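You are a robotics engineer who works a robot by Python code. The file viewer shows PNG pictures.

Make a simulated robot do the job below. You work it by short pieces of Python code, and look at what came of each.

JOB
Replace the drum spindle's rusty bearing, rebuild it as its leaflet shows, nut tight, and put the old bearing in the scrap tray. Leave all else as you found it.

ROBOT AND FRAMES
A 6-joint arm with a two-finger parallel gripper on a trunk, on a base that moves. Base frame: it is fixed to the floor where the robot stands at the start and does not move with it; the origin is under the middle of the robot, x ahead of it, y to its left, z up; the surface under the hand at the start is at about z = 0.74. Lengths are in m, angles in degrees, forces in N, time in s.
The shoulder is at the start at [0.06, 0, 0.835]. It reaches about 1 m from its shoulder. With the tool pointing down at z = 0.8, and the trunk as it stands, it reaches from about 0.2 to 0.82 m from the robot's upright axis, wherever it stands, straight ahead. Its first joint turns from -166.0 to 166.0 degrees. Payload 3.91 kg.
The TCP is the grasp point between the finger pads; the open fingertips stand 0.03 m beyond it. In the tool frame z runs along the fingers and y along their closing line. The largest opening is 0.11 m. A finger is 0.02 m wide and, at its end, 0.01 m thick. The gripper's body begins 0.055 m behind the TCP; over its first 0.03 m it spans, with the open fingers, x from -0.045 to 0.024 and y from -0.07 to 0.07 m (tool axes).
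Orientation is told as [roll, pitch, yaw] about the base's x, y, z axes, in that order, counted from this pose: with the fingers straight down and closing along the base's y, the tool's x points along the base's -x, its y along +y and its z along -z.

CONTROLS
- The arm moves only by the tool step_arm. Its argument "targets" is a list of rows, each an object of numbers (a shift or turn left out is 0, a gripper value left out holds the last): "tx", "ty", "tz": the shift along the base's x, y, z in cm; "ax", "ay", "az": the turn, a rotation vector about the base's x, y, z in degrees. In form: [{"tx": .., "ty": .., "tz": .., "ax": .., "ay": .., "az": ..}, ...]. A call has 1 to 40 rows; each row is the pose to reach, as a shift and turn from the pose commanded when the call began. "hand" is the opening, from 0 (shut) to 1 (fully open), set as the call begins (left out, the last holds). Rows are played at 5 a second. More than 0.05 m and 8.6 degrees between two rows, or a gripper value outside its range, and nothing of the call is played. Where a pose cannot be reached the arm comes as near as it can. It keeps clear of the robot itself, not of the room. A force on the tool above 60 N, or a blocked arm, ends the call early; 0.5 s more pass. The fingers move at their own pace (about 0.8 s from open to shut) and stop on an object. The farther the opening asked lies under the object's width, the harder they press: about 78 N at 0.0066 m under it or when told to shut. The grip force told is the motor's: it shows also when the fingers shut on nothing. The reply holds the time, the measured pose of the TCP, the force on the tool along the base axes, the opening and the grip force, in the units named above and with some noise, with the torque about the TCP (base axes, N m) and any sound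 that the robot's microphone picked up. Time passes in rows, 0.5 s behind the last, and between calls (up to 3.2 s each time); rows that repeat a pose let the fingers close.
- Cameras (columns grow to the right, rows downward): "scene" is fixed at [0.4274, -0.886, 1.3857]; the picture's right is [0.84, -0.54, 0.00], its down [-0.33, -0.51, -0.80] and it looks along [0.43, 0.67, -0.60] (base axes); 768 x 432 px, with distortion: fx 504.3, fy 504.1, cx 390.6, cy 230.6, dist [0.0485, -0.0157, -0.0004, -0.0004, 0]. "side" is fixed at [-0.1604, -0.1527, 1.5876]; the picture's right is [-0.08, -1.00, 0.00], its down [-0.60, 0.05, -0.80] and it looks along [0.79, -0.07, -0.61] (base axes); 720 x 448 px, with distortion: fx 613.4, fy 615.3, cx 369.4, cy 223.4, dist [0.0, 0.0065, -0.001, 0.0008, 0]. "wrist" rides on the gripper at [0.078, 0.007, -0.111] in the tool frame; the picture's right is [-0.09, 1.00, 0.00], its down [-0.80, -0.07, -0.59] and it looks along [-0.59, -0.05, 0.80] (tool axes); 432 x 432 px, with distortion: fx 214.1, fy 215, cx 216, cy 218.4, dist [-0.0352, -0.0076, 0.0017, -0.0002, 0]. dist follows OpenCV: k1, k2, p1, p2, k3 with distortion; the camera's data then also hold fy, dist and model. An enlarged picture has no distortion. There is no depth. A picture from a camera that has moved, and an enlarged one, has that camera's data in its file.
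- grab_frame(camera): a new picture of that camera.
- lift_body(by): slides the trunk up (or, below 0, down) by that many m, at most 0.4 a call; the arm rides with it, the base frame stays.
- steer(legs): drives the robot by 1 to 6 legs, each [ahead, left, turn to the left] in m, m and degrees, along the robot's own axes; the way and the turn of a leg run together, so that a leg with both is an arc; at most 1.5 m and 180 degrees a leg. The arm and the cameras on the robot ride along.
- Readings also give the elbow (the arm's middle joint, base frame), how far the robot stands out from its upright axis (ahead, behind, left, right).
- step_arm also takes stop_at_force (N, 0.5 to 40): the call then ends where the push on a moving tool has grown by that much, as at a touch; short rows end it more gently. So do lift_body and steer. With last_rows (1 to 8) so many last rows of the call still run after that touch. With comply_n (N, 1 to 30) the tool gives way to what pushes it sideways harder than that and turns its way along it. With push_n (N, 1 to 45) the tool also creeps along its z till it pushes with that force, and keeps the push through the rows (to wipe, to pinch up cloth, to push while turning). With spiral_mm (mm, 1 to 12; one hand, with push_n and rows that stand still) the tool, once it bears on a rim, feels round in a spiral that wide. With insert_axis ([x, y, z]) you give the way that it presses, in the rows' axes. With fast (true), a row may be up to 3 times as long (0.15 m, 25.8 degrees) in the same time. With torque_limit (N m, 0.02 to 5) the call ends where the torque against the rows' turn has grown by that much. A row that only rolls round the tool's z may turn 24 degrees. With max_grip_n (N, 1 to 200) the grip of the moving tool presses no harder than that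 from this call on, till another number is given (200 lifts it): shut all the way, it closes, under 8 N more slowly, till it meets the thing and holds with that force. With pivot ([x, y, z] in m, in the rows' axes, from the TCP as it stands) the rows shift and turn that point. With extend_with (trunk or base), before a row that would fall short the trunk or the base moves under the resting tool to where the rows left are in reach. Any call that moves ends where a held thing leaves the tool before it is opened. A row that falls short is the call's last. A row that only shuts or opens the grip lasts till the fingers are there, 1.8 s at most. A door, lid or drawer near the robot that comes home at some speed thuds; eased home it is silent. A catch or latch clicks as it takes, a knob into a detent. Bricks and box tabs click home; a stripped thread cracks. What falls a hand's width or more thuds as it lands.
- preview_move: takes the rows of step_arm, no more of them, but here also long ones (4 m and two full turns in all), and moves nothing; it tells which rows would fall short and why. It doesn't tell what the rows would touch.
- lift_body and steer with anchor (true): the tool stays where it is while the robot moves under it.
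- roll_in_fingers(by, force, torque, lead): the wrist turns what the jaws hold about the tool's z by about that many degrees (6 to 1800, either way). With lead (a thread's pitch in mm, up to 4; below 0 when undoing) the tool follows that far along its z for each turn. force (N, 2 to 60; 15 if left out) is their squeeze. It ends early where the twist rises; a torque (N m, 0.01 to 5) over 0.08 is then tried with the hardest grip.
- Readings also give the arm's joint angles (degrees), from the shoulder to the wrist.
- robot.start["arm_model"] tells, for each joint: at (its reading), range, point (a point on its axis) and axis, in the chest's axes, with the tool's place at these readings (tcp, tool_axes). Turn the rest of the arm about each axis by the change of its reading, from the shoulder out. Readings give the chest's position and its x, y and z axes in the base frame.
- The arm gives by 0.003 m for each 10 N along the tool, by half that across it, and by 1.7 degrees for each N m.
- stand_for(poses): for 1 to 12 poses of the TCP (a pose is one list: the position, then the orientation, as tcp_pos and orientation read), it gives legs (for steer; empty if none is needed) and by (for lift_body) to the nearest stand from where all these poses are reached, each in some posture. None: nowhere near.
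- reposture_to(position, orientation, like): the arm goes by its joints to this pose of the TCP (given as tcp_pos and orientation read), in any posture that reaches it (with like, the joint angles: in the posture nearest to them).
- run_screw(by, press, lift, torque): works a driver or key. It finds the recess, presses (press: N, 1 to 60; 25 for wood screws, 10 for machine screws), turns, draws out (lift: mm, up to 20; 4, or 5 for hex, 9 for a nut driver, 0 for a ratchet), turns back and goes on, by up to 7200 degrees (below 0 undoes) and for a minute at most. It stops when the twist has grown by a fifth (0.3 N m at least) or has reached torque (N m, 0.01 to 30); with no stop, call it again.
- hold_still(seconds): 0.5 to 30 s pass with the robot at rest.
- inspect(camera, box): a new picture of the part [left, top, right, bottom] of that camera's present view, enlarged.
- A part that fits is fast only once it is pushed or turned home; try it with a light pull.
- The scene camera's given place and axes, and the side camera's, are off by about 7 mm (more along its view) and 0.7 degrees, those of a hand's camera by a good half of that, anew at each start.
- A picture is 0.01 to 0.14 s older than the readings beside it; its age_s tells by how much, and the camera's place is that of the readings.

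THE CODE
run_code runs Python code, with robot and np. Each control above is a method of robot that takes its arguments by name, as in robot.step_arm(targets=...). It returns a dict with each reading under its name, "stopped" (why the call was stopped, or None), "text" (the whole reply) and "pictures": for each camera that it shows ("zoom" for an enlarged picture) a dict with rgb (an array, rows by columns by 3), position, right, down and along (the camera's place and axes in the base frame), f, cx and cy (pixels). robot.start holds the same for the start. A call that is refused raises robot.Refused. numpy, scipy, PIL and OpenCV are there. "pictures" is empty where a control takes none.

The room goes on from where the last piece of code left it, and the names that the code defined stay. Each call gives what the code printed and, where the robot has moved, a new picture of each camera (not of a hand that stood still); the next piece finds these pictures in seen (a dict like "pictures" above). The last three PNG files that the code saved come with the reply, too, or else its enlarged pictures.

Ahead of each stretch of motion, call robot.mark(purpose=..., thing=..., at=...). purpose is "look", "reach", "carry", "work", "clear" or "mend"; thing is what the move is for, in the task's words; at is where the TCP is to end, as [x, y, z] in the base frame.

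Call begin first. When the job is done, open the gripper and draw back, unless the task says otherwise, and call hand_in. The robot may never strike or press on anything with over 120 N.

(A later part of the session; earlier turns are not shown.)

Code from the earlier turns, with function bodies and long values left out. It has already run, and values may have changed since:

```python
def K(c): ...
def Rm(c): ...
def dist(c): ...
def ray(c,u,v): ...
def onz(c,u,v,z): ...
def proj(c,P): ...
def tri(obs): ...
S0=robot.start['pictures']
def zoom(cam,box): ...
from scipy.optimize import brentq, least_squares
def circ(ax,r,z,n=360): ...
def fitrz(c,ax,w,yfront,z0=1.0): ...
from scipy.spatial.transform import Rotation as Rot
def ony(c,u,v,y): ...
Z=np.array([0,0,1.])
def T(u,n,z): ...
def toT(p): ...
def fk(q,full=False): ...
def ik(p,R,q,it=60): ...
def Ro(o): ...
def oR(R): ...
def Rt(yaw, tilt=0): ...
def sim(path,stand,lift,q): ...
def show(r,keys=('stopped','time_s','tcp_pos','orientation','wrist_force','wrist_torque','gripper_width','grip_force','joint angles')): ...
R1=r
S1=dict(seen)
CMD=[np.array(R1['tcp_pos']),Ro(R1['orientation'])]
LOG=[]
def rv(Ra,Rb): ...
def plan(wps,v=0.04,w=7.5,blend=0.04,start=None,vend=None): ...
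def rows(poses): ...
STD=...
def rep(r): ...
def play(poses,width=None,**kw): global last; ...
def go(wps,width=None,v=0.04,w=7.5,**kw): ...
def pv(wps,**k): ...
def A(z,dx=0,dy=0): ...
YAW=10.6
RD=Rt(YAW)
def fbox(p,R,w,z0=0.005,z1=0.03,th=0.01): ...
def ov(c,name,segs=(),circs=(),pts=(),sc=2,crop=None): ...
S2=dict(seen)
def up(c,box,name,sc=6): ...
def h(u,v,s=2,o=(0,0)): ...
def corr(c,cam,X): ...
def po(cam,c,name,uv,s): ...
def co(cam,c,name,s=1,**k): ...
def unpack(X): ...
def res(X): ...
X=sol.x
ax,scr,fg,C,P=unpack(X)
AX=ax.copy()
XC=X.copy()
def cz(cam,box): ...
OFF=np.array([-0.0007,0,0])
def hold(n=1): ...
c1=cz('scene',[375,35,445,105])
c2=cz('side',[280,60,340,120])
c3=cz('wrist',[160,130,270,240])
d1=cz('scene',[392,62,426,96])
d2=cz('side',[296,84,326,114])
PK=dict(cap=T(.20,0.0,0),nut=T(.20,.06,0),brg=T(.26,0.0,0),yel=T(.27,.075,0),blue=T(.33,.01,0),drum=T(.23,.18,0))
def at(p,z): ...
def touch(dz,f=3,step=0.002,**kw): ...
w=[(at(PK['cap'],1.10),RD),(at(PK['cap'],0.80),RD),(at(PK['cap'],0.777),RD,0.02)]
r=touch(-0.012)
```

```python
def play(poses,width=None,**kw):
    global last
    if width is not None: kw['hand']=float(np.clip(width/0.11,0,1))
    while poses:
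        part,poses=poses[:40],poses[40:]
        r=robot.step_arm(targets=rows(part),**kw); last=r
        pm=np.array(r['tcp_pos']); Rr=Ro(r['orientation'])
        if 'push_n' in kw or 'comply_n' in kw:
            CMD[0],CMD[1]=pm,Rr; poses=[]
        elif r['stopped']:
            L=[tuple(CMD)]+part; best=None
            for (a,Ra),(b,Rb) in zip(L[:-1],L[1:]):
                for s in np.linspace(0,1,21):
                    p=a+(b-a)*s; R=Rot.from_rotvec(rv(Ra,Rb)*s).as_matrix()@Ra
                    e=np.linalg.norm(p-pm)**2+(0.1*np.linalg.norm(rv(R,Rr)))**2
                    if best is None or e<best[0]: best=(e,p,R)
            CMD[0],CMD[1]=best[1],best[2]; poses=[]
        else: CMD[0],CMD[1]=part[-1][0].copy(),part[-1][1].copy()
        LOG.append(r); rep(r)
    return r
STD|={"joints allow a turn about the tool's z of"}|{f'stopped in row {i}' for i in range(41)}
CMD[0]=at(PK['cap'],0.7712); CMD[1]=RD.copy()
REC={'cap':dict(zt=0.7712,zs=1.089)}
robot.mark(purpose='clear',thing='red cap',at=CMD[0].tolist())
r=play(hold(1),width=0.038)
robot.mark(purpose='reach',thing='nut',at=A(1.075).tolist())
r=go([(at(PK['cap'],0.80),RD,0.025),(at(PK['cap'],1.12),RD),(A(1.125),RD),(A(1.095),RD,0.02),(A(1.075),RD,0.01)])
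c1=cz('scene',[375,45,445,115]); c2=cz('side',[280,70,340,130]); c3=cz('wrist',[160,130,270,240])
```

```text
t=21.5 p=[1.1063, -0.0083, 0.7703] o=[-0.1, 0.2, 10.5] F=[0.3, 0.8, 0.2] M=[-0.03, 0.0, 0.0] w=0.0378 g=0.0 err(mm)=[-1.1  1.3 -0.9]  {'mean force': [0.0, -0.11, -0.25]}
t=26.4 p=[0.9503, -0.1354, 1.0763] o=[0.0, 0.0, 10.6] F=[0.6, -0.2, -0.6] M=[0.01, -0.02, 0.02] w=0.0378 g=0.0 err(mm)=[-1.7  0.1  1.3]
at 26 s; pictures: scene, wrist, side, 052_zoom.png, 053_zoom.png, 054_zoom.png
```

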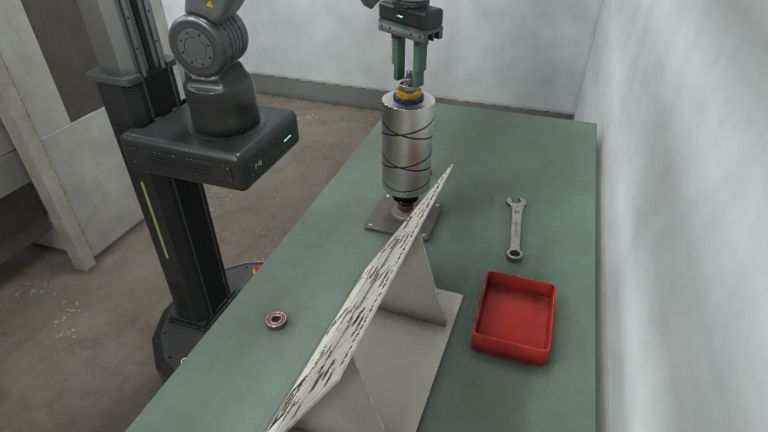

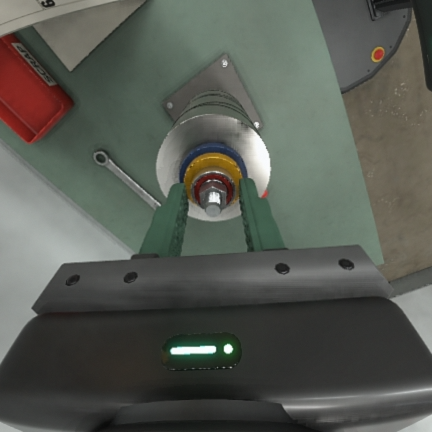

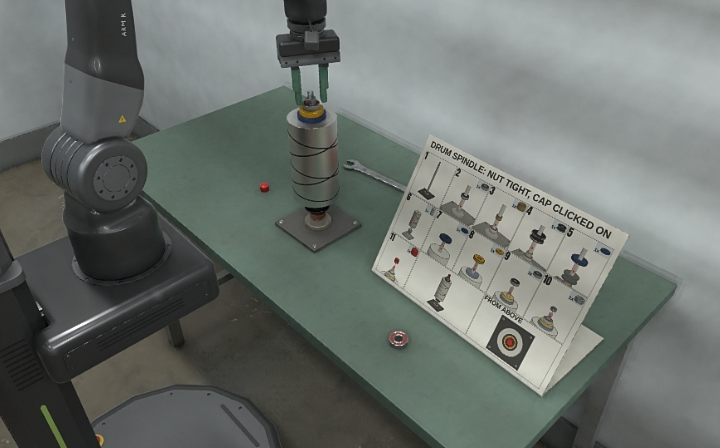

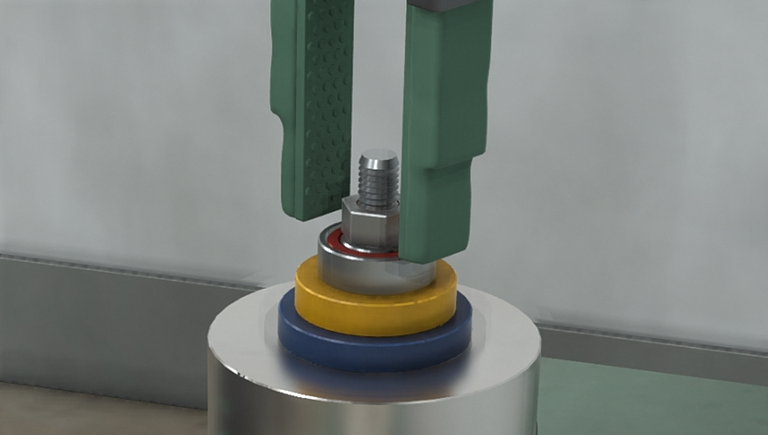

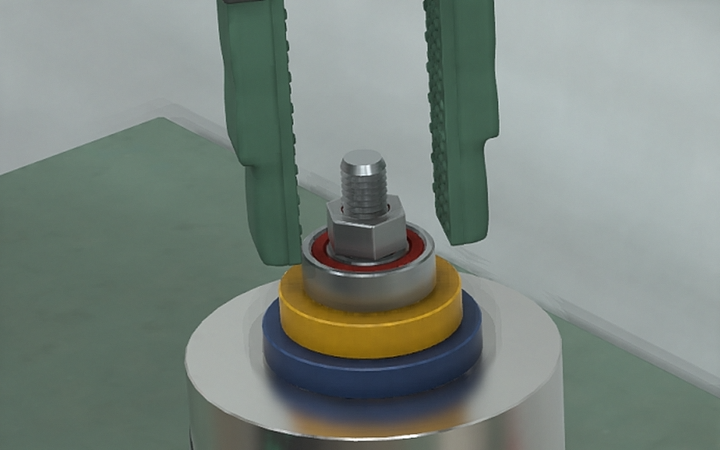

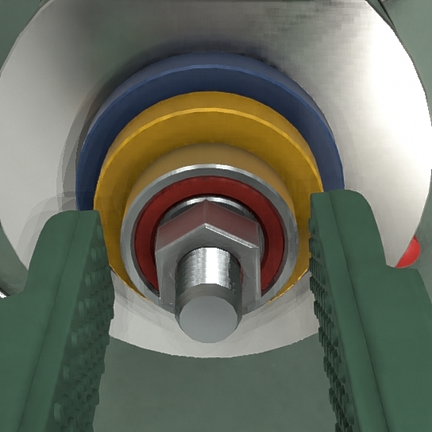

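```python
cw=last['pictures']['wrist'] if last['pictures'] else None
for rr in LOG[-4:]:
    if rr['pictures']:
        cw=rr['pictures']['wrist']; Rr=Ro(rr['orientation']); print(Rr.T@(cw['position']-rr['tcp_pos']),np.round(Rr.T@Rm(cw).T,4).T.tolist())
WOFF=np.mean([Ro(rr['orientation']).T@(rr['pictures']['wrist']['position']-rr['tcp_pos']) for rr in LOG if rr['pictures']],0)
WROT=Rot.from_matrix([Ro(rr['orientation']).T@Rm(rr['pictures']['wrist']).T for rr in LOG if rr['pictures']]).mean().as_matrix()
print(WOFF,WROT)
def wcam(c,p,R):
    """wrist picture c, placed for the tool pose p,R and corrected"""
    o=dict(c); o['position']=p+R@WOFF; o['right'],o['down'],o['along']=(R@WROT).T; return corr(o,'wrist',XC)
def ext(c,ax,r,z,a):
    q=proj(c,circ(ax,r,z,180)); return {'L':q[:,0].min(),'R':q[:,0].max(),'T':q[:,1].min(),'B':q[:,1].max()}[a]
def whereami(c,obs,R=None):
    R=CMD[1] if R is None else R
    f=lambda p:[ext(wcam(c,p,R),AX,r,z,a)-v for (r,z),d in obs for a,v in d.items()]
    s=least_squares(f,CMD[0],x_scale=.01); print('true-cmd mm',np.round((s.x-CMD[0])*1000,2),'res',np.round(s.fun,1)); return s.x
whereami(c3,[((.0175,1.0437),dict(L=119,R=299,T=164)),((.024,1.0322),dict(L=93,T=108)),((.029,1.0228),dict(L=76,R=343)),((.05,1.0136),dict(B=358))])
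ov(c1,'a.png',fbox(CMD[0],CMD[1],.0378+.0016)); ov(c2,'b.png',fbox(CMD[0],CMD[1],.0378+.0016)); ov(wcam(c3,*CMD),'c.png',fbox(CMD[0],CMD[1],.0378+.0016),[circ(AX,.0175,1.0437),circ(AX,.024,1.0322),circ(AX,.05,1.0136),circ(AX,.005,1.0685)])
```

```text
numpy/_core/fromnumeric.py:3860: RuntimeWarning: Mean of empty slice.
  return _methods._mean(a, axis=axis, dtype=dtype,
numpy/_core/_methods.py:144: RuntimeWarning: invalid value encountered in scalar divide
  ret = ret.dtype.type(ret / rcount)
Traceback (most recent call last):
  File "code18", line 7, in <module>
    WROT=Rot.from_matrix([Ro(rr['orientation']).T@Rm(rr['pictures']['wrist']).T for rr in LOG if rr['pictures']]).mean().as_matrix()
         ~~~~~~~~~~~~~~~^^^^^^^^^^^^^^^^^^^^^^^^^^^^^^^^^^^^^^^^^^^^^^^^^^^^^^^^^^^^^^^^^^^^^^^^^^^^^^^^^^^^^^^^^
ValueError: Expected `matrix` to have shape (3, 3) or (N, 3, 3), got (0,)
at 26 s; pictures: none, as the robot has not moved
```

```python
prs=[(robot.start,S0['wrist']),(R1,S1['wrist']),(LOG[0],S2['wrist']),(last,seen['wrist'])]
for rr,cw in prs: print(Ro(rr['orientation']).T@(cw['position']-rr['tcp_pos']), np.degrees(Rot.from_matrix(Ro(rr['orientation']).T@Rm(cw).T).as_rotvec()))
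print(c3['position'],seen['wrist']['position'],zoom('wrist',[160,130,270,240])['position'],zoom('wrist',[160,130,270,240])['position'])
WOFF=np.mean([Ro(rr['orientation']).T@(cw['position']-rr['tcp_pos']) for rr,cw in prs],0)
WROT=Rot.from_matrix([Ro(rr['orientation']).T@Rm(cw).T for rr,cw in prs]).mean().as_matrix()
def wcam(c,p,R):
    o=dict(c); o['position']=p+R@WOFF; o['right'],o['down'],o['along']=(R@WROT).T; return corr(o,'wrist',XC)
def ext(c,ax,r,z,a):
    q=proj(c,circ(ax,r,z,180)); return {'L':q[:,0].min(),'R':q[:,0].max(),'T':q[:,1].min(),'B':q[:,1].max()}[a]
def whereami(c,obs,R=None):
    R=CMD[1] if R is None else R
    f=lambda p:[ext(wcam(c,p,R),AX,r,z,a)-v for (r,z),d in obs for a,v in d.items()]
    s=least_squares(f,CMD[0],x_scale=.01); print('true-cmd mm',np.round((s.x-CMD[0])*1000,2),'res',np.round(s.fun,1)); return s.x
whereami(c3,[((.0175,1.0437),dict(L=119,R=299,T=164)),((.024,1.0322),dict(L=93,T=108)),((.029,1.0228),dict(L=76,R=343)),((.05,1.0136),dict(B=358))])
ov(c1,'a.png',fbox(CMD[0],CMD[1],.0378+.0016)); ov(c2,'b.png',fbox(CMD[0],CMD[1],.0378+.0016)); ov(wcam(c3,*CMD),'c.png',fbox(CMD[0],CMD[1],.0378+.0016),[circ(AX,.0175,1.0437),circ(AX,.024,1.0322),circ(AX,.05,1.0136),circ(AX,.005,1.0685)])
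```

```text
[ 0.079   0.0074 -0.1122] [-27.4845 -30.0353  91.6019]
[ 0.0803  0.0081 -0.1117] [-27.5519 -30.1226  91.4903]
[ 0.0797  0.0072 -0.112 ] [-27.5887 -30.3017  91.4892]
[ 0.0786  0.0073 -0.1113] [-27.4551 -30.2826  91.5123]
[ 0.8716 -0.141   1.1857] [ 0.8717 -0.1427  1.1876] [ 0.8717 -0.1427  1.1876] [ 0.8717 -0.1427  1.1876]
true-cmd mm [-1.76 -0.59  2.28] res [ 0.7 -1.   0.5  0.4 -0.5 -0.8  0.7 -0.1]
at 26 s; pictures: a.png, b.png, c.png
```

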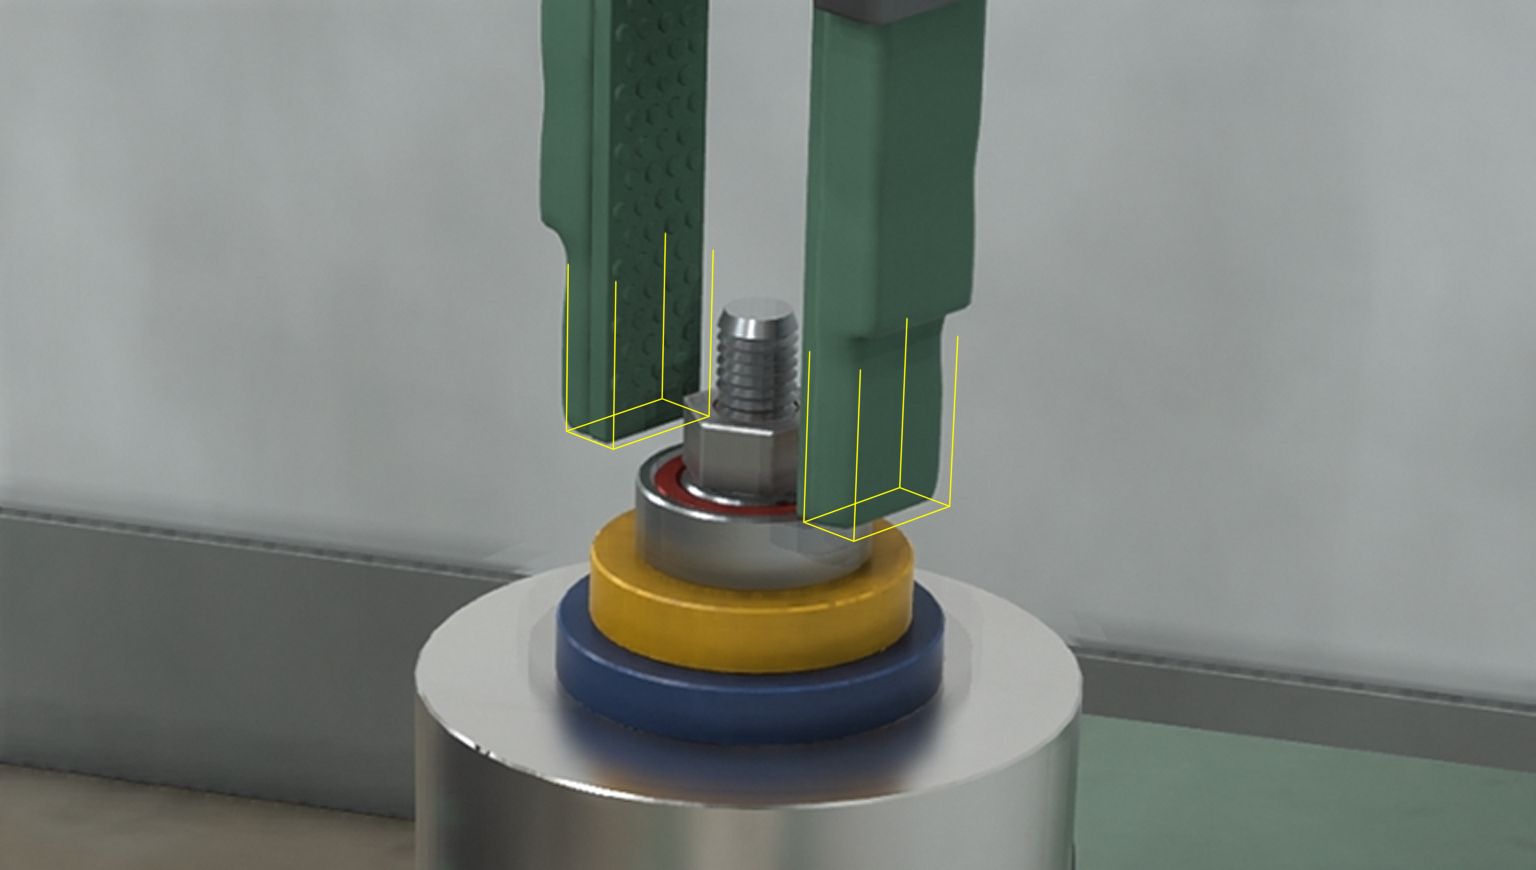

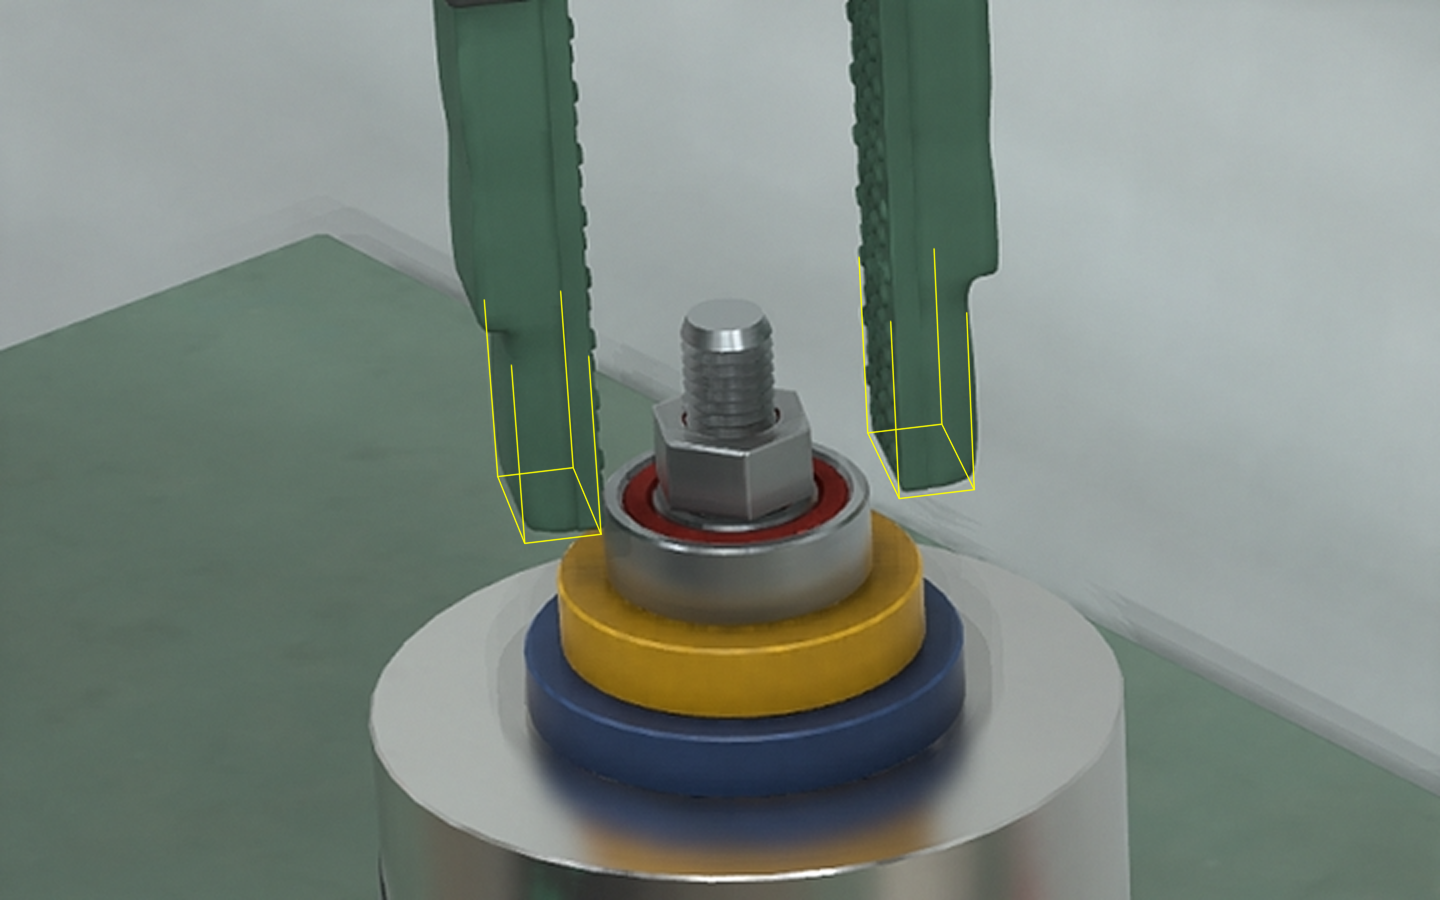

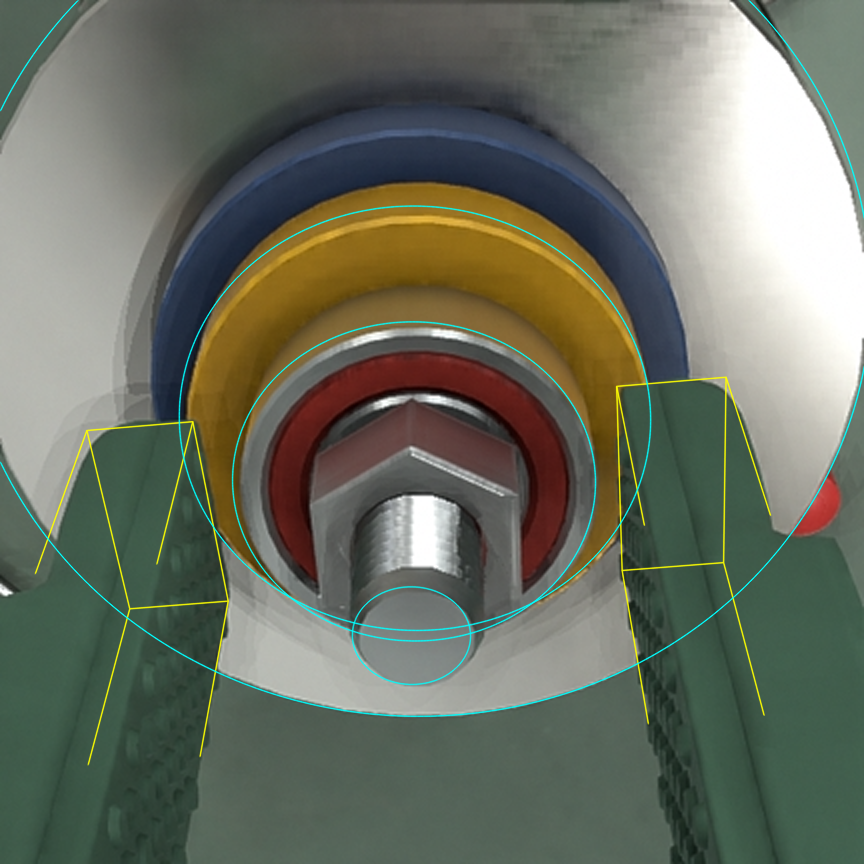

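```python
WOFF=Ro(LOG[0]['orientation']).T@(S2['wrist']['position']-LOG[0]['tcp_pos'])
def tru():
    c=robot.grab_frame(camera='wrist')['pictures']['wrist']; R=Rot.from_matrix(Rm(c).T@WROT.T).as_matrix(); return c['position']-R@WOFF,R
def dev(tag=''):
    p,R=tru(); print(tag,'true',p,'true-cmd mm',np.round((p-CMD[0])*1000,2),'deg',np.round(np.degrees(rv(CMD[1],R)),2)); return p,R
def sync():
    p,R=dev('sync'); CMD[0]=p
sync()
robot.mark(purpose='reach',thing='nut',at=A(1.075).tolist())
r=play([(A(1.075),RD)]*4,width=0.0,max_grip_n=200); dev()
robot.mark(purpose='work',thing='nut',at=A(1.075).tolist())
r=play([(A(1.075),Rt(YAW+a)) for a in (1,2,3)]); dev()
```

```text
sync true [ 0.9514 -0.1353  1.0756] true-cmd mm [-0.55  0.15  0.62] deg [-0.09 -0.03 -0.03]
t=28.0 p=[0.9519, -0.1347, 1.076] o=[0.0, 0.0, 10.5] F=[-0.2, 0.6, 0.4] M=[0.0, 0.02, -0.09] w=0.0179 g=78.4 err(mm)=[-0.1  0.8  1. ]  {'mean force': [0.62, -0.2, 0.01]}
 true [ 0.9526 -0.1338  1.0746] true-cmd mm [ 0.63  1.67 -0.39] deg [ 0.17 -0.   -0.3 ]
t=28.9 p=[0.952, -0.1347, 1.076] o=[-0.1, 0.1, 12.0] F=[-1.6, -2.6, 1.4] M=[-0.03, 0.03, -0.87] w=0.018 g=77.9 err(mm)=[0.  0.8 1. ]  
 true [ 0.9527 -0.1353  1.0756] true-cmd mm [0.74 0.17 0.62] deg [ 0.04 -0.09 -1.54]
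at 29 s; pictures: scene, wrist, side
```

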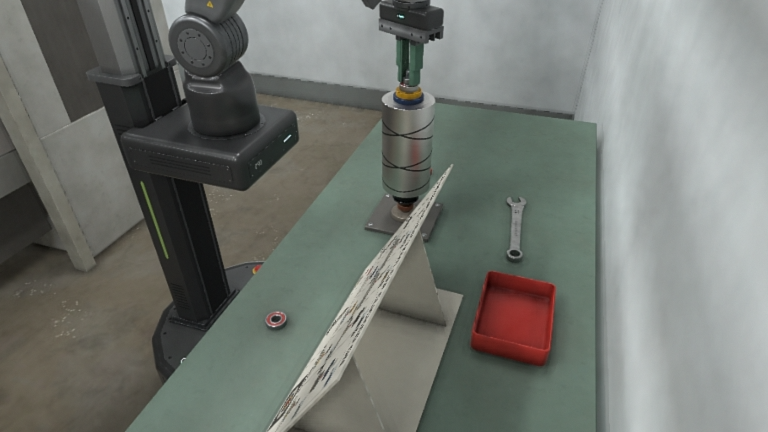

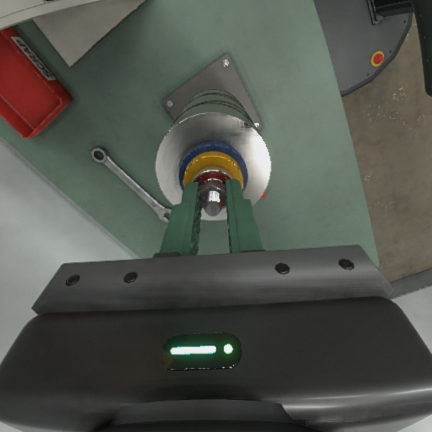

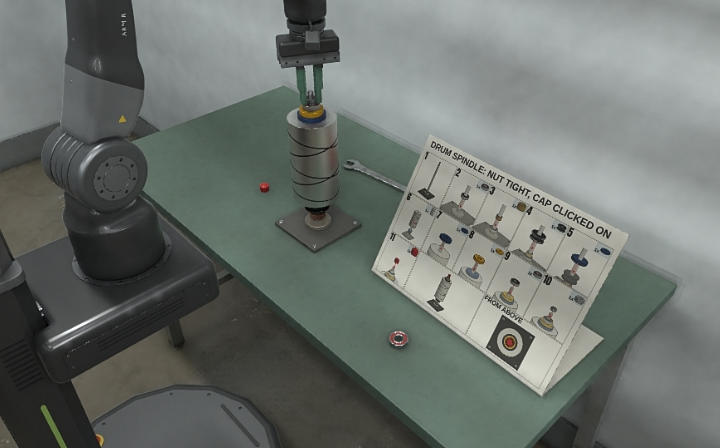

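```python
r=play([(A(1.075),Rt(YAW+a)) for a in (4,5,6,7)],torque_limit=2.0); dev()
c3=cz('wrist',[170,150,260,240])
```

```text
t=29.9 p=[0.952, -0.1346, 1.076] o=[-0.1, 0.1, 15.8] F=[0.3, -3.1, 0.8] M=[-0.07, 0.02, -0.89] w=0.018 g=77.9 err(mm)=[0.  0.9 1. ]  
 true [ 0.9524 -0.1349  1.076 ] true-cmd mm [0.41 0.59 1.04] deg [-0.07  0.02 -1.75]
at 30 s; pictures: scene, wrist, side, 066_zoom.png
```

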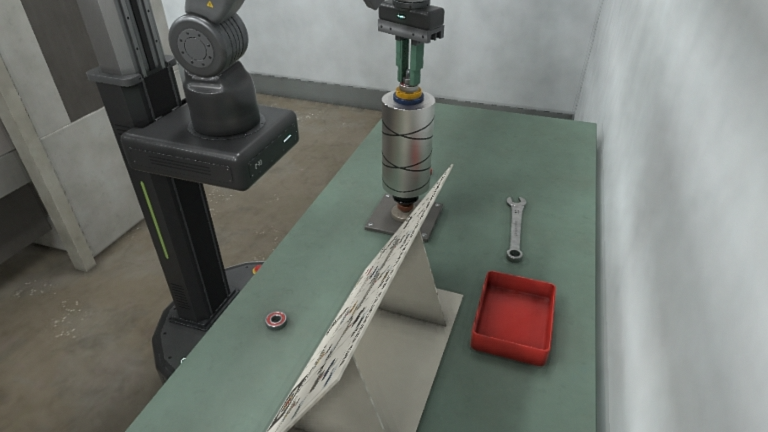

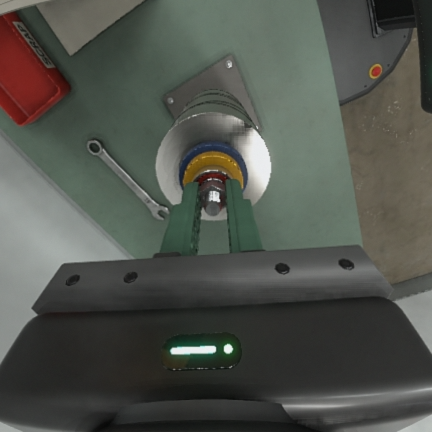

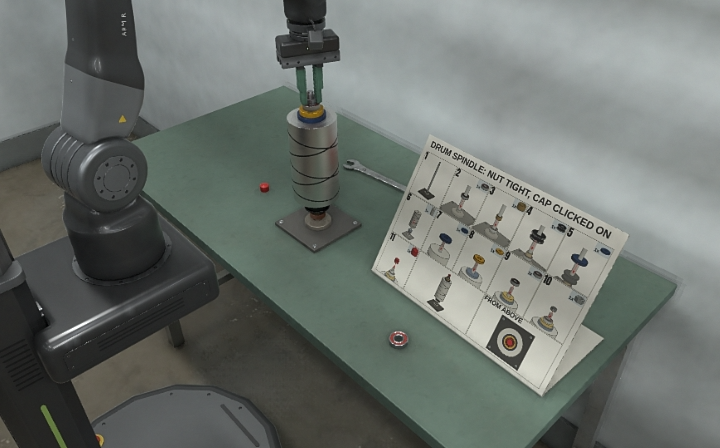

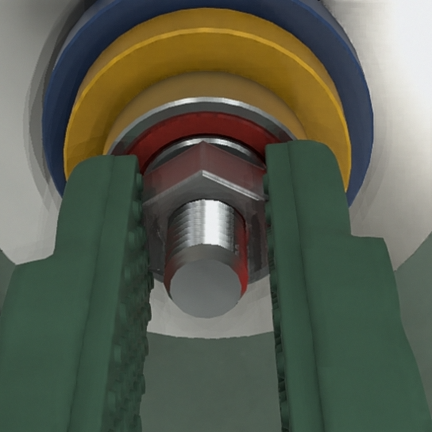

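```python
def screw(a0,a1,z0,step=8,pitch=0.00175):
    n=int(np.ceil(abs(a1-a0)/step)); return [(A(z0+(a-a0)/360*pitch),Rt(a)) for a in np.linspace(a0,a1,n+1)[1:]]
r=play(screw(YAW+7,YAW+25,1.075,6),torque_limit=1.0)
r=play(screw(YAW+25,YAW+90,CMD[0][2],15),torque_limit=1.0)
c3=cz('wrist',[170,150,260,240]); c1=cz('scene',[385,55,435,105])
```

```text
t=30.8 p=[0.952, -0.1346, 1.0761] o=[-0.3, 0.1, 35.1] F=[-0.8, -2.4, 1.8] M=[0.0, -0.05, -0.19] w=0.018 g=77.5 err(mm)=[0.  0.9 1. ]  
t=32.1 p=[0.9521, -0.1347, 1.0764] o=[-0.2, 0.0, 100.4] F=[-1.4, -4.0, 2.4] M=[-0.04, -0.03, 0.02] w=0.0179 g=77.8 err(mm)=[0.1 0.8 1. ]
at 32 s; pictures: scene, wrist, side, 070_zoom.png, 071_zoom.png
```

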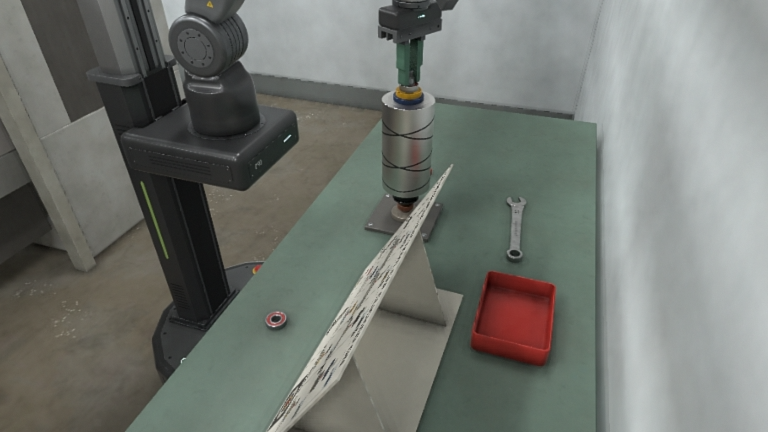

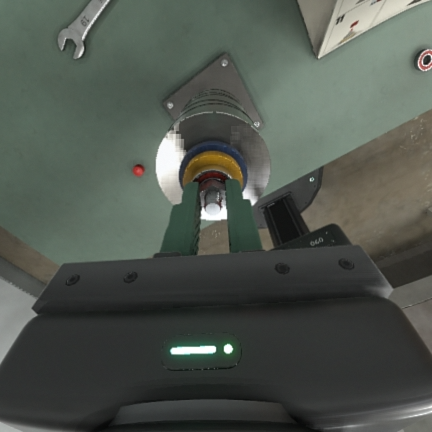

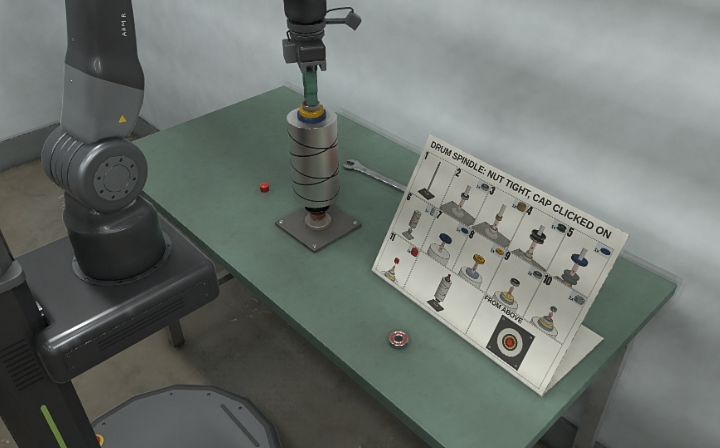

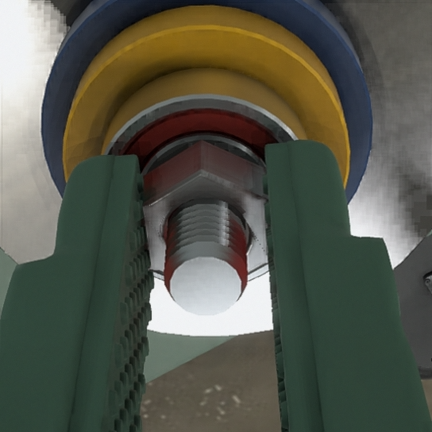

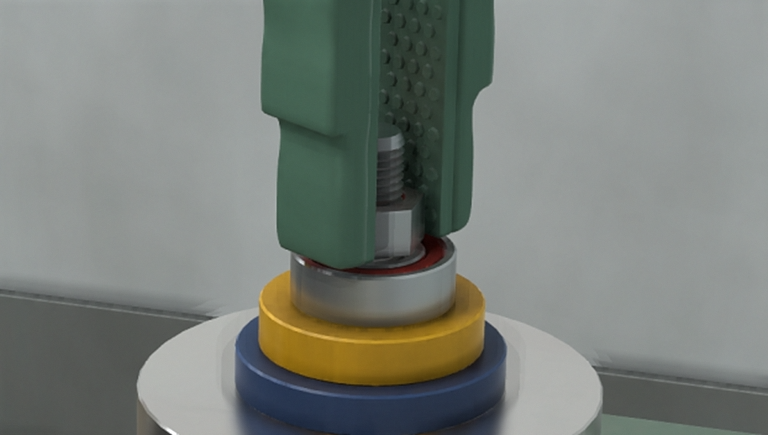

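```python
CMD[0]=CMD[0]+np.array([0.0002,0.0005,0])
r=play([(A(CMD[0][2]+0.0003),CMD[1])])
r=robot.roll_in_fingers(by=-1800,force=15,lead=-1.75); last=r; print(r['text'])
c3=cz('wrist',[170,150,260,240]); c1=cz('scene',[385,50,435,100]); c2=cz('side',[288,75,333,120])
```

```text
t=32.3 p=[0.9521, -0.1347, 1.0764] o=[-0.2, 0.0, 100.8] F=[-1.1, -2.6, 1.0] M=[-0.05, -0.01, -0.02] w=0.0179 g=77.9 err(mm)=[0.1 0.8 0.7]  
time_s: 99.7
tcp_pos: [0.9514, -0.135, 1.0817]
orientation: [0.4, -0.4, 101.0]
wrist_force: [-0.2, -0.3, -1.4]
mean force: [0.26, 0.19, -0.57]
wrist_torque: [-0.02, 0.01, 0.03]
gripper_width: 0.0294
grip_force: 0.1
joint angles: [-7.4, 22.6, 0.0, 93.6, -0.1, 64.2, -145.3]
elbow: [0.783, 0.1194, 1.4903]
trunk travel left (down, up): [-0.49, 0.05]
robot x, y, heading: [0.662, 0.2463, -51.5]
stands out: [0.578, 0.28, 0.28, 0.28]
chest position: [0.6604, 0.2498, 1.0749]
chest axes: [[0.6207, -0.784, -0.0008], [0.784, 0.6207, -0.0001], [0.0005, -0.0006, 1.0]]
fingers rolled: -900.0
strokes: 6
at 100 s; pictures: scene, wrist, side, 075_zoom.png, 076_zoom.png, 077_zoom.png
```

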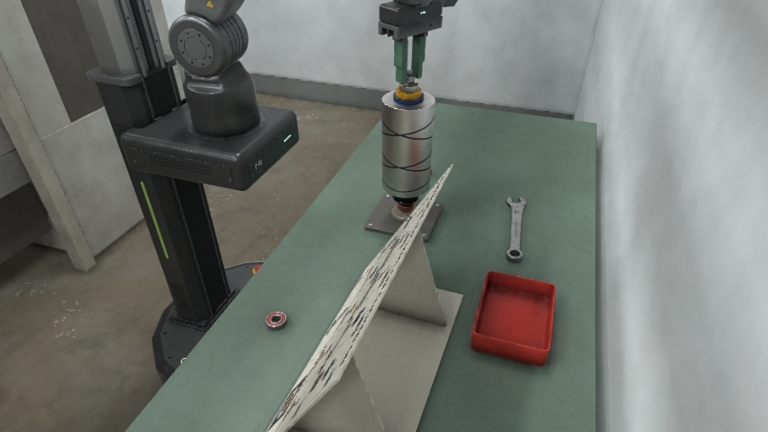

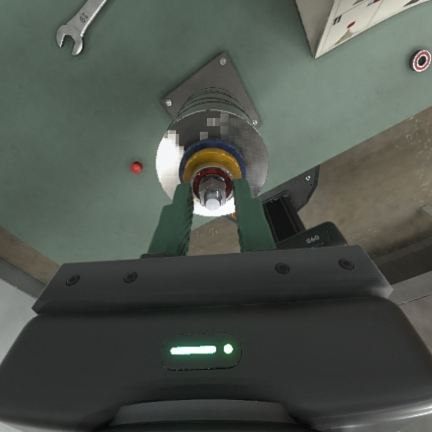

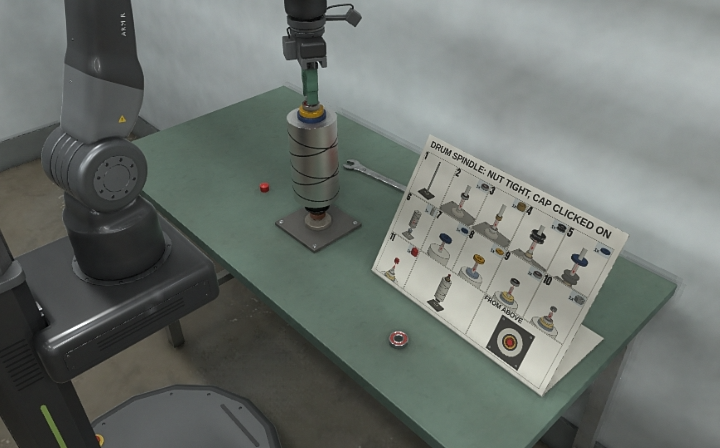

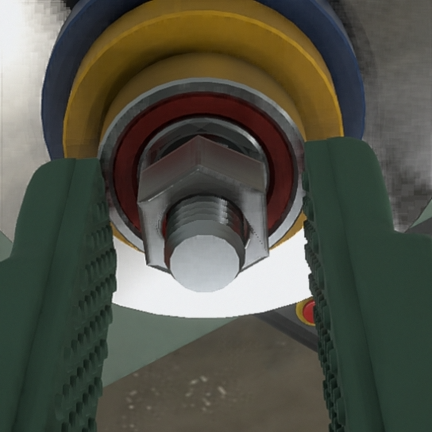

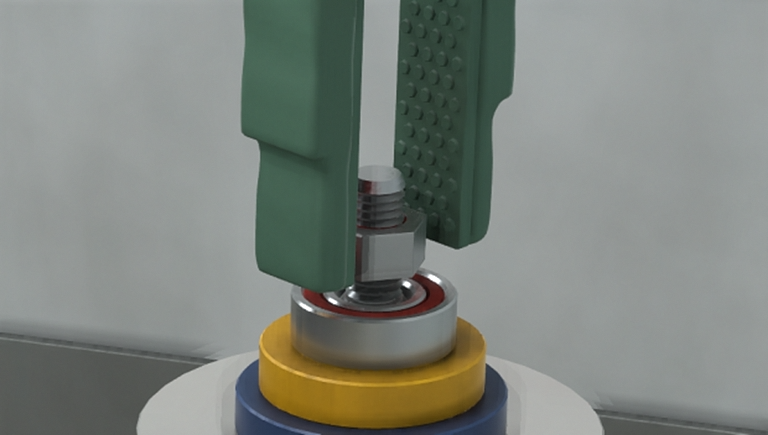

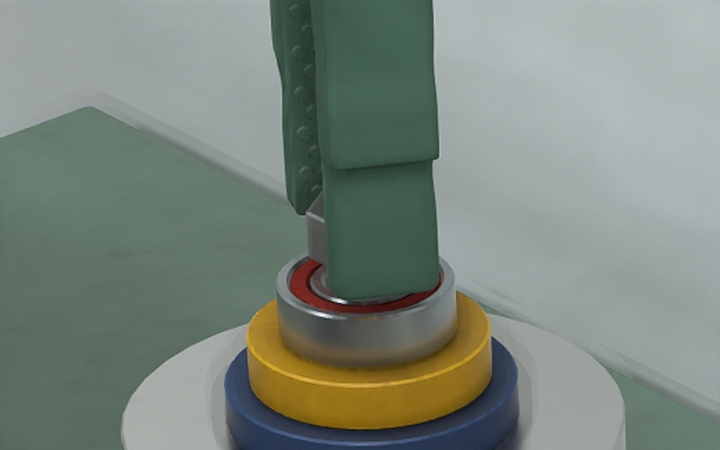

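```python
CMD[0]=np.array(last['tcp_pos']); CMD[1]=Ro(last['orientation']); pc,Rc=dev()
pw=whereami(c3,[])if False else None
CMD[0]=(CMD[0]+pc)/2
YN=101.0; ZN=1.0754+0.0044   # hand yaw on the flats; TCP height that goes with the nut now
def prof(total,mx=23.0):
    s=np.sign(total); t=abs(total); n=max(int(np.ceil((t-2*mx)/mx)),0); st=np.r_[1/3,2/3,np.ones(n),2/3,1/3]; return np.cumsum(st)/st.sum()
def spin(y0,dy,z0,z1,width,wait=3,xy=None,**kw):
    global last
    xy=AX if xy is None else xy
    R0=Rt(y0); tilt=rv(CMD[1],R0); rw=[]
    seq=[(0.,z0)]*wait+[(s*dy,z0+s*(z1-z0)) for s in prof(dy)]
    for a,z in seq:
        d=(np.r_[xy,z]-CMD[0])*100; q=np.degrees(rv(CMD[1],Rt(y0+a)))
        rw.append(dict(tx=float(d[0]),ty=float(d[1]),tz=float(d[2]),ax=float(q[0]),ay=float(q[1]),az=float(q[2])))
    r=robot.step_arm(targets=rw,hand=float(width/0.11),**kw); last=r; LOG.append(r)
    if r['stopped']:
        yy=r['orientation'][2]; CMD[0]=np.r_[xy,r['tcp_pos'][2]]; CMD[1]=Rt(yy)
    else: CMD[0]=np.r_[xy,z1]; CMD[1]=Rt(y0+dy)
    rep(r); return r
PIT=0.00175
robot.mark(purpose='work',thing='nut',at=A(ZN).tolist())
r=spin(YN,-300,ZN,ZN,0.030,wait=1,max_grip_n=200); print(r['joint angles'])
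r=spin(YN-300,300,ZN,ZN+PIT*300/360+0.001,0.0165); ZN+=PIT*300/360; print(r['joint angles'])
c3=cz('wrist',[170,150,260,240]); c1=cz('scene',[385,50,435,100])
```

```text
true [ 0.9516 -0.1332  1.0816] true-cmd mm [ 0.25  1.8  -0.15] deg [-0.11  0.02  0.11]
t=103.4 p=[0.9525, -0.137, 1.0793] o=[-0.3, 0.4, 160.7] F=[-0.8, -0.1, 0.2] M=[-0.06, -0.01, 0.01] w=0.0294 g=0.0 err(mm)=[ 0.5 -1.5 -0.5]  
[-7.1, 22.6, 0.0, 93.9, 0.4, 63.2, 154.4]
t=108.0 p=[0.9522, -0.1372, 1.08] o=[0.0, 0.0, 100.9] F=[1.5, 4.0, -1.7] M=[0.05, 0.12, -0.03] w=0.0182 g=22.1 err(mm)=[ 0.2 -1.7 -2.3]  
[-7.2, 22.5, 0.0, 93.8, 0.1, 63.7, -145.3]
at 108 s; pictures: scene, wrist, side, 082_zoom.png, 083_zoom.png
```

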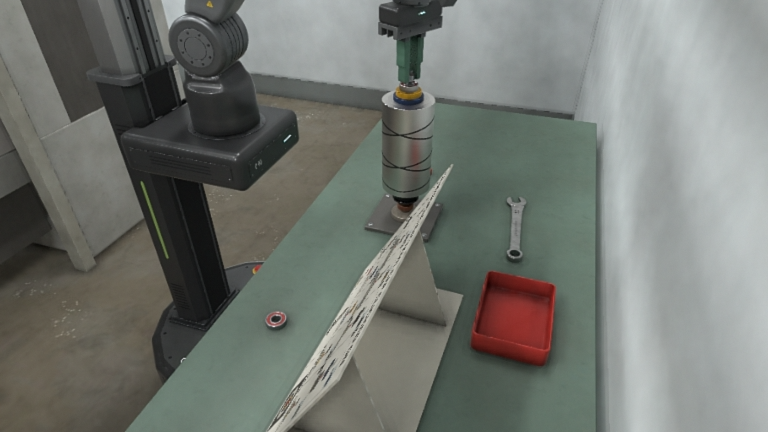

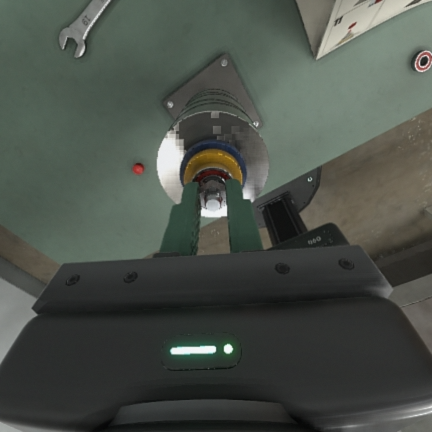

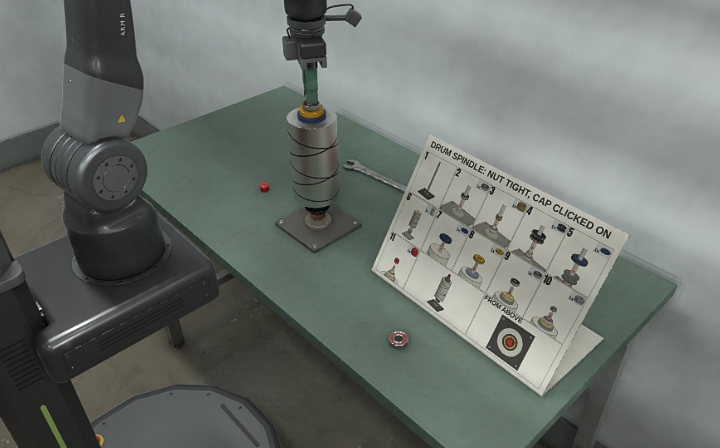

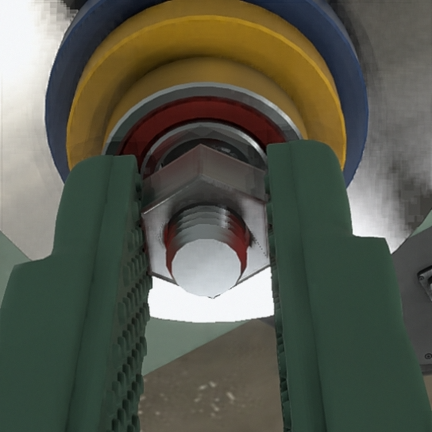

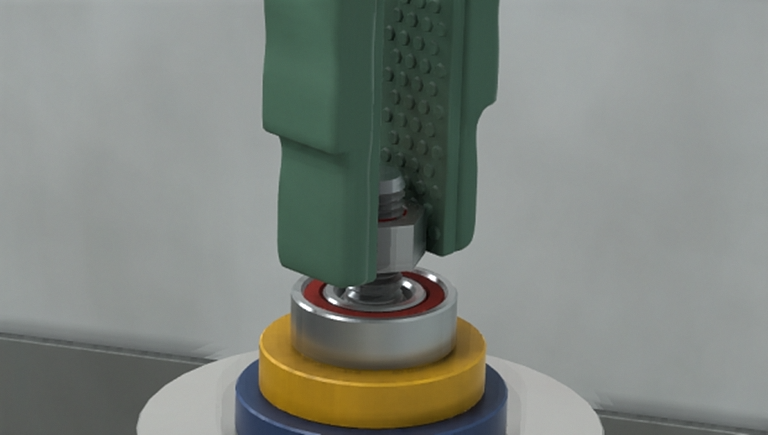

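```python
CMD[0]=CMD[0]+np.array([-0.0002,-0.0009,-0.0004])
def undo(n):
    global ZN
    for i in range(n):
        r=spin(YN,-300,CMD[0][2],ZN,0.029)
        r=spin(YN-300,300,ZN,ZN+PIT*300/360+0.0015,0.0162); ZN+=PIT*300/360
        F=np.array(r['wrist_force'])
        if r['stopped'] or F[2]>-1.3: print('free?'); break
        CMD[0][:2]-=F[:2]*0.0001
    print('ZN',ZN)
undo(5)
c3=cz('wrist',[170,150,260,240]); c1=cz('scene',[385,50,435,100])
```

```text
t=112.6 p=[0.952, -0.1375, 1.0798] o=[-0.2, 0.0, 161.1] F=[-0.1, -0.3, 0.3] M=[0.02, 0.04, 0.02] w=0.0294 g=0.1 err(mm)=[ 0.  -2.  -1.5]  
t=117.3 p=[0.9518, -0.1374, 1.0837] o=[0.2, 0.2, 101.3] F=[-0.9, 0.2, -0.6] M=[-0.02, 0.01, 0.01] w=0.0181 g=22.1 err(mm)=[-0.2 -1.9 -0.5]  
free?
ZN 1.0827166666666665
at 117 s; pictures: scene, wrist, side, 087_zoom.png, 088_zoom.png
```

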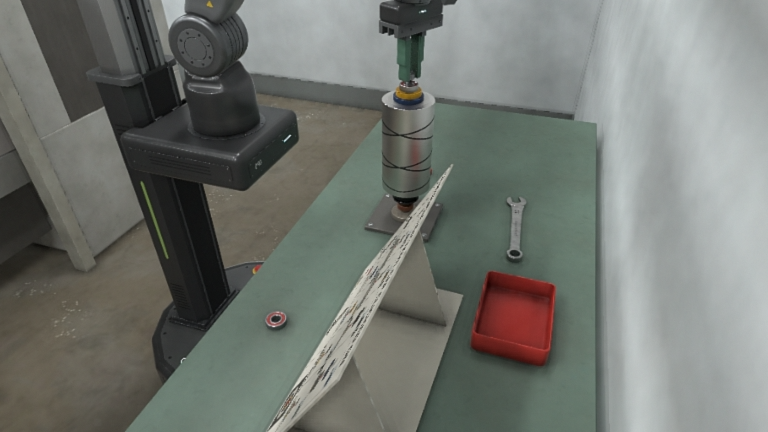

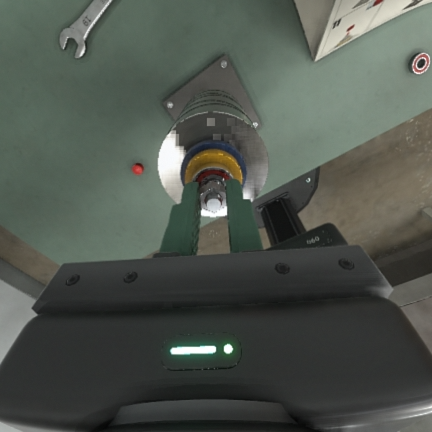

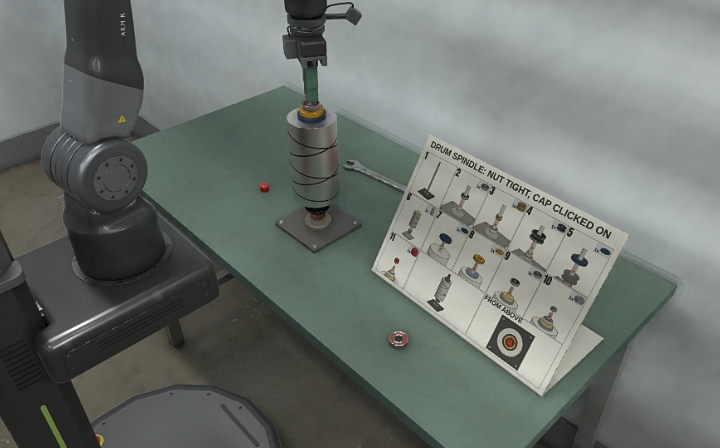

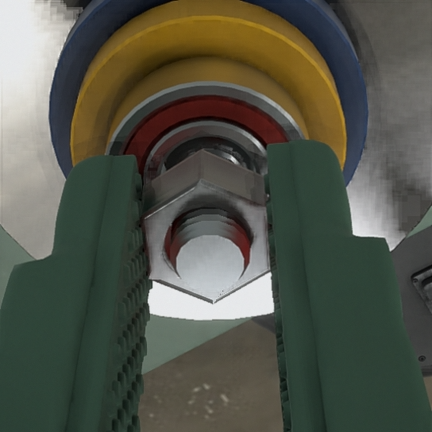

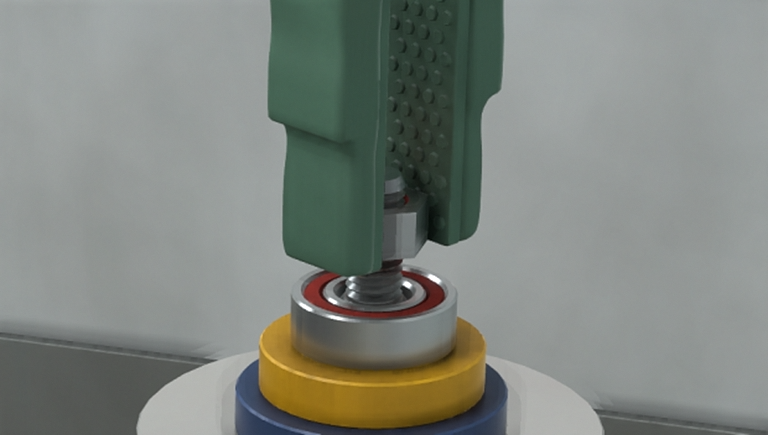

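```python
print(CMD[0])
r=touch(0.006,f=4,step=0.0015)
if not r['stopped']:
    r=go([(A(1.112),CMD[1],0.005)],stop_at_force=5)
c3=cz('wrist',[170,150,260,240]); c1=cz('scene',[380,40,440,100])
```

```text
[ 0.952  -0.1355  1.0842]
t=118.5 p=[0.9514, -0.136, 1.09] o=[0.0, 0.2, 101.1] F=[0.2, -0.3, 0.2] M=[0.0, 0.03, 0.0] w=0.0181 g=22.6 err(mm)=[-0.6 -0.5 -0.2]  
t=120.0 p=[0.953, -0.1366, 1.1118] o=[0.0, 0.2, 101.1] F=[0.4, -0.2, -0.9] M=[0.03, 0.0, -0.03] w=0.0181 g=22.6 err(mm)=[ 1.  -1.1 -0.2]
at 120 s; pictures: scene, wrist, side, 092_zoom.png, 093_zoom.png
```

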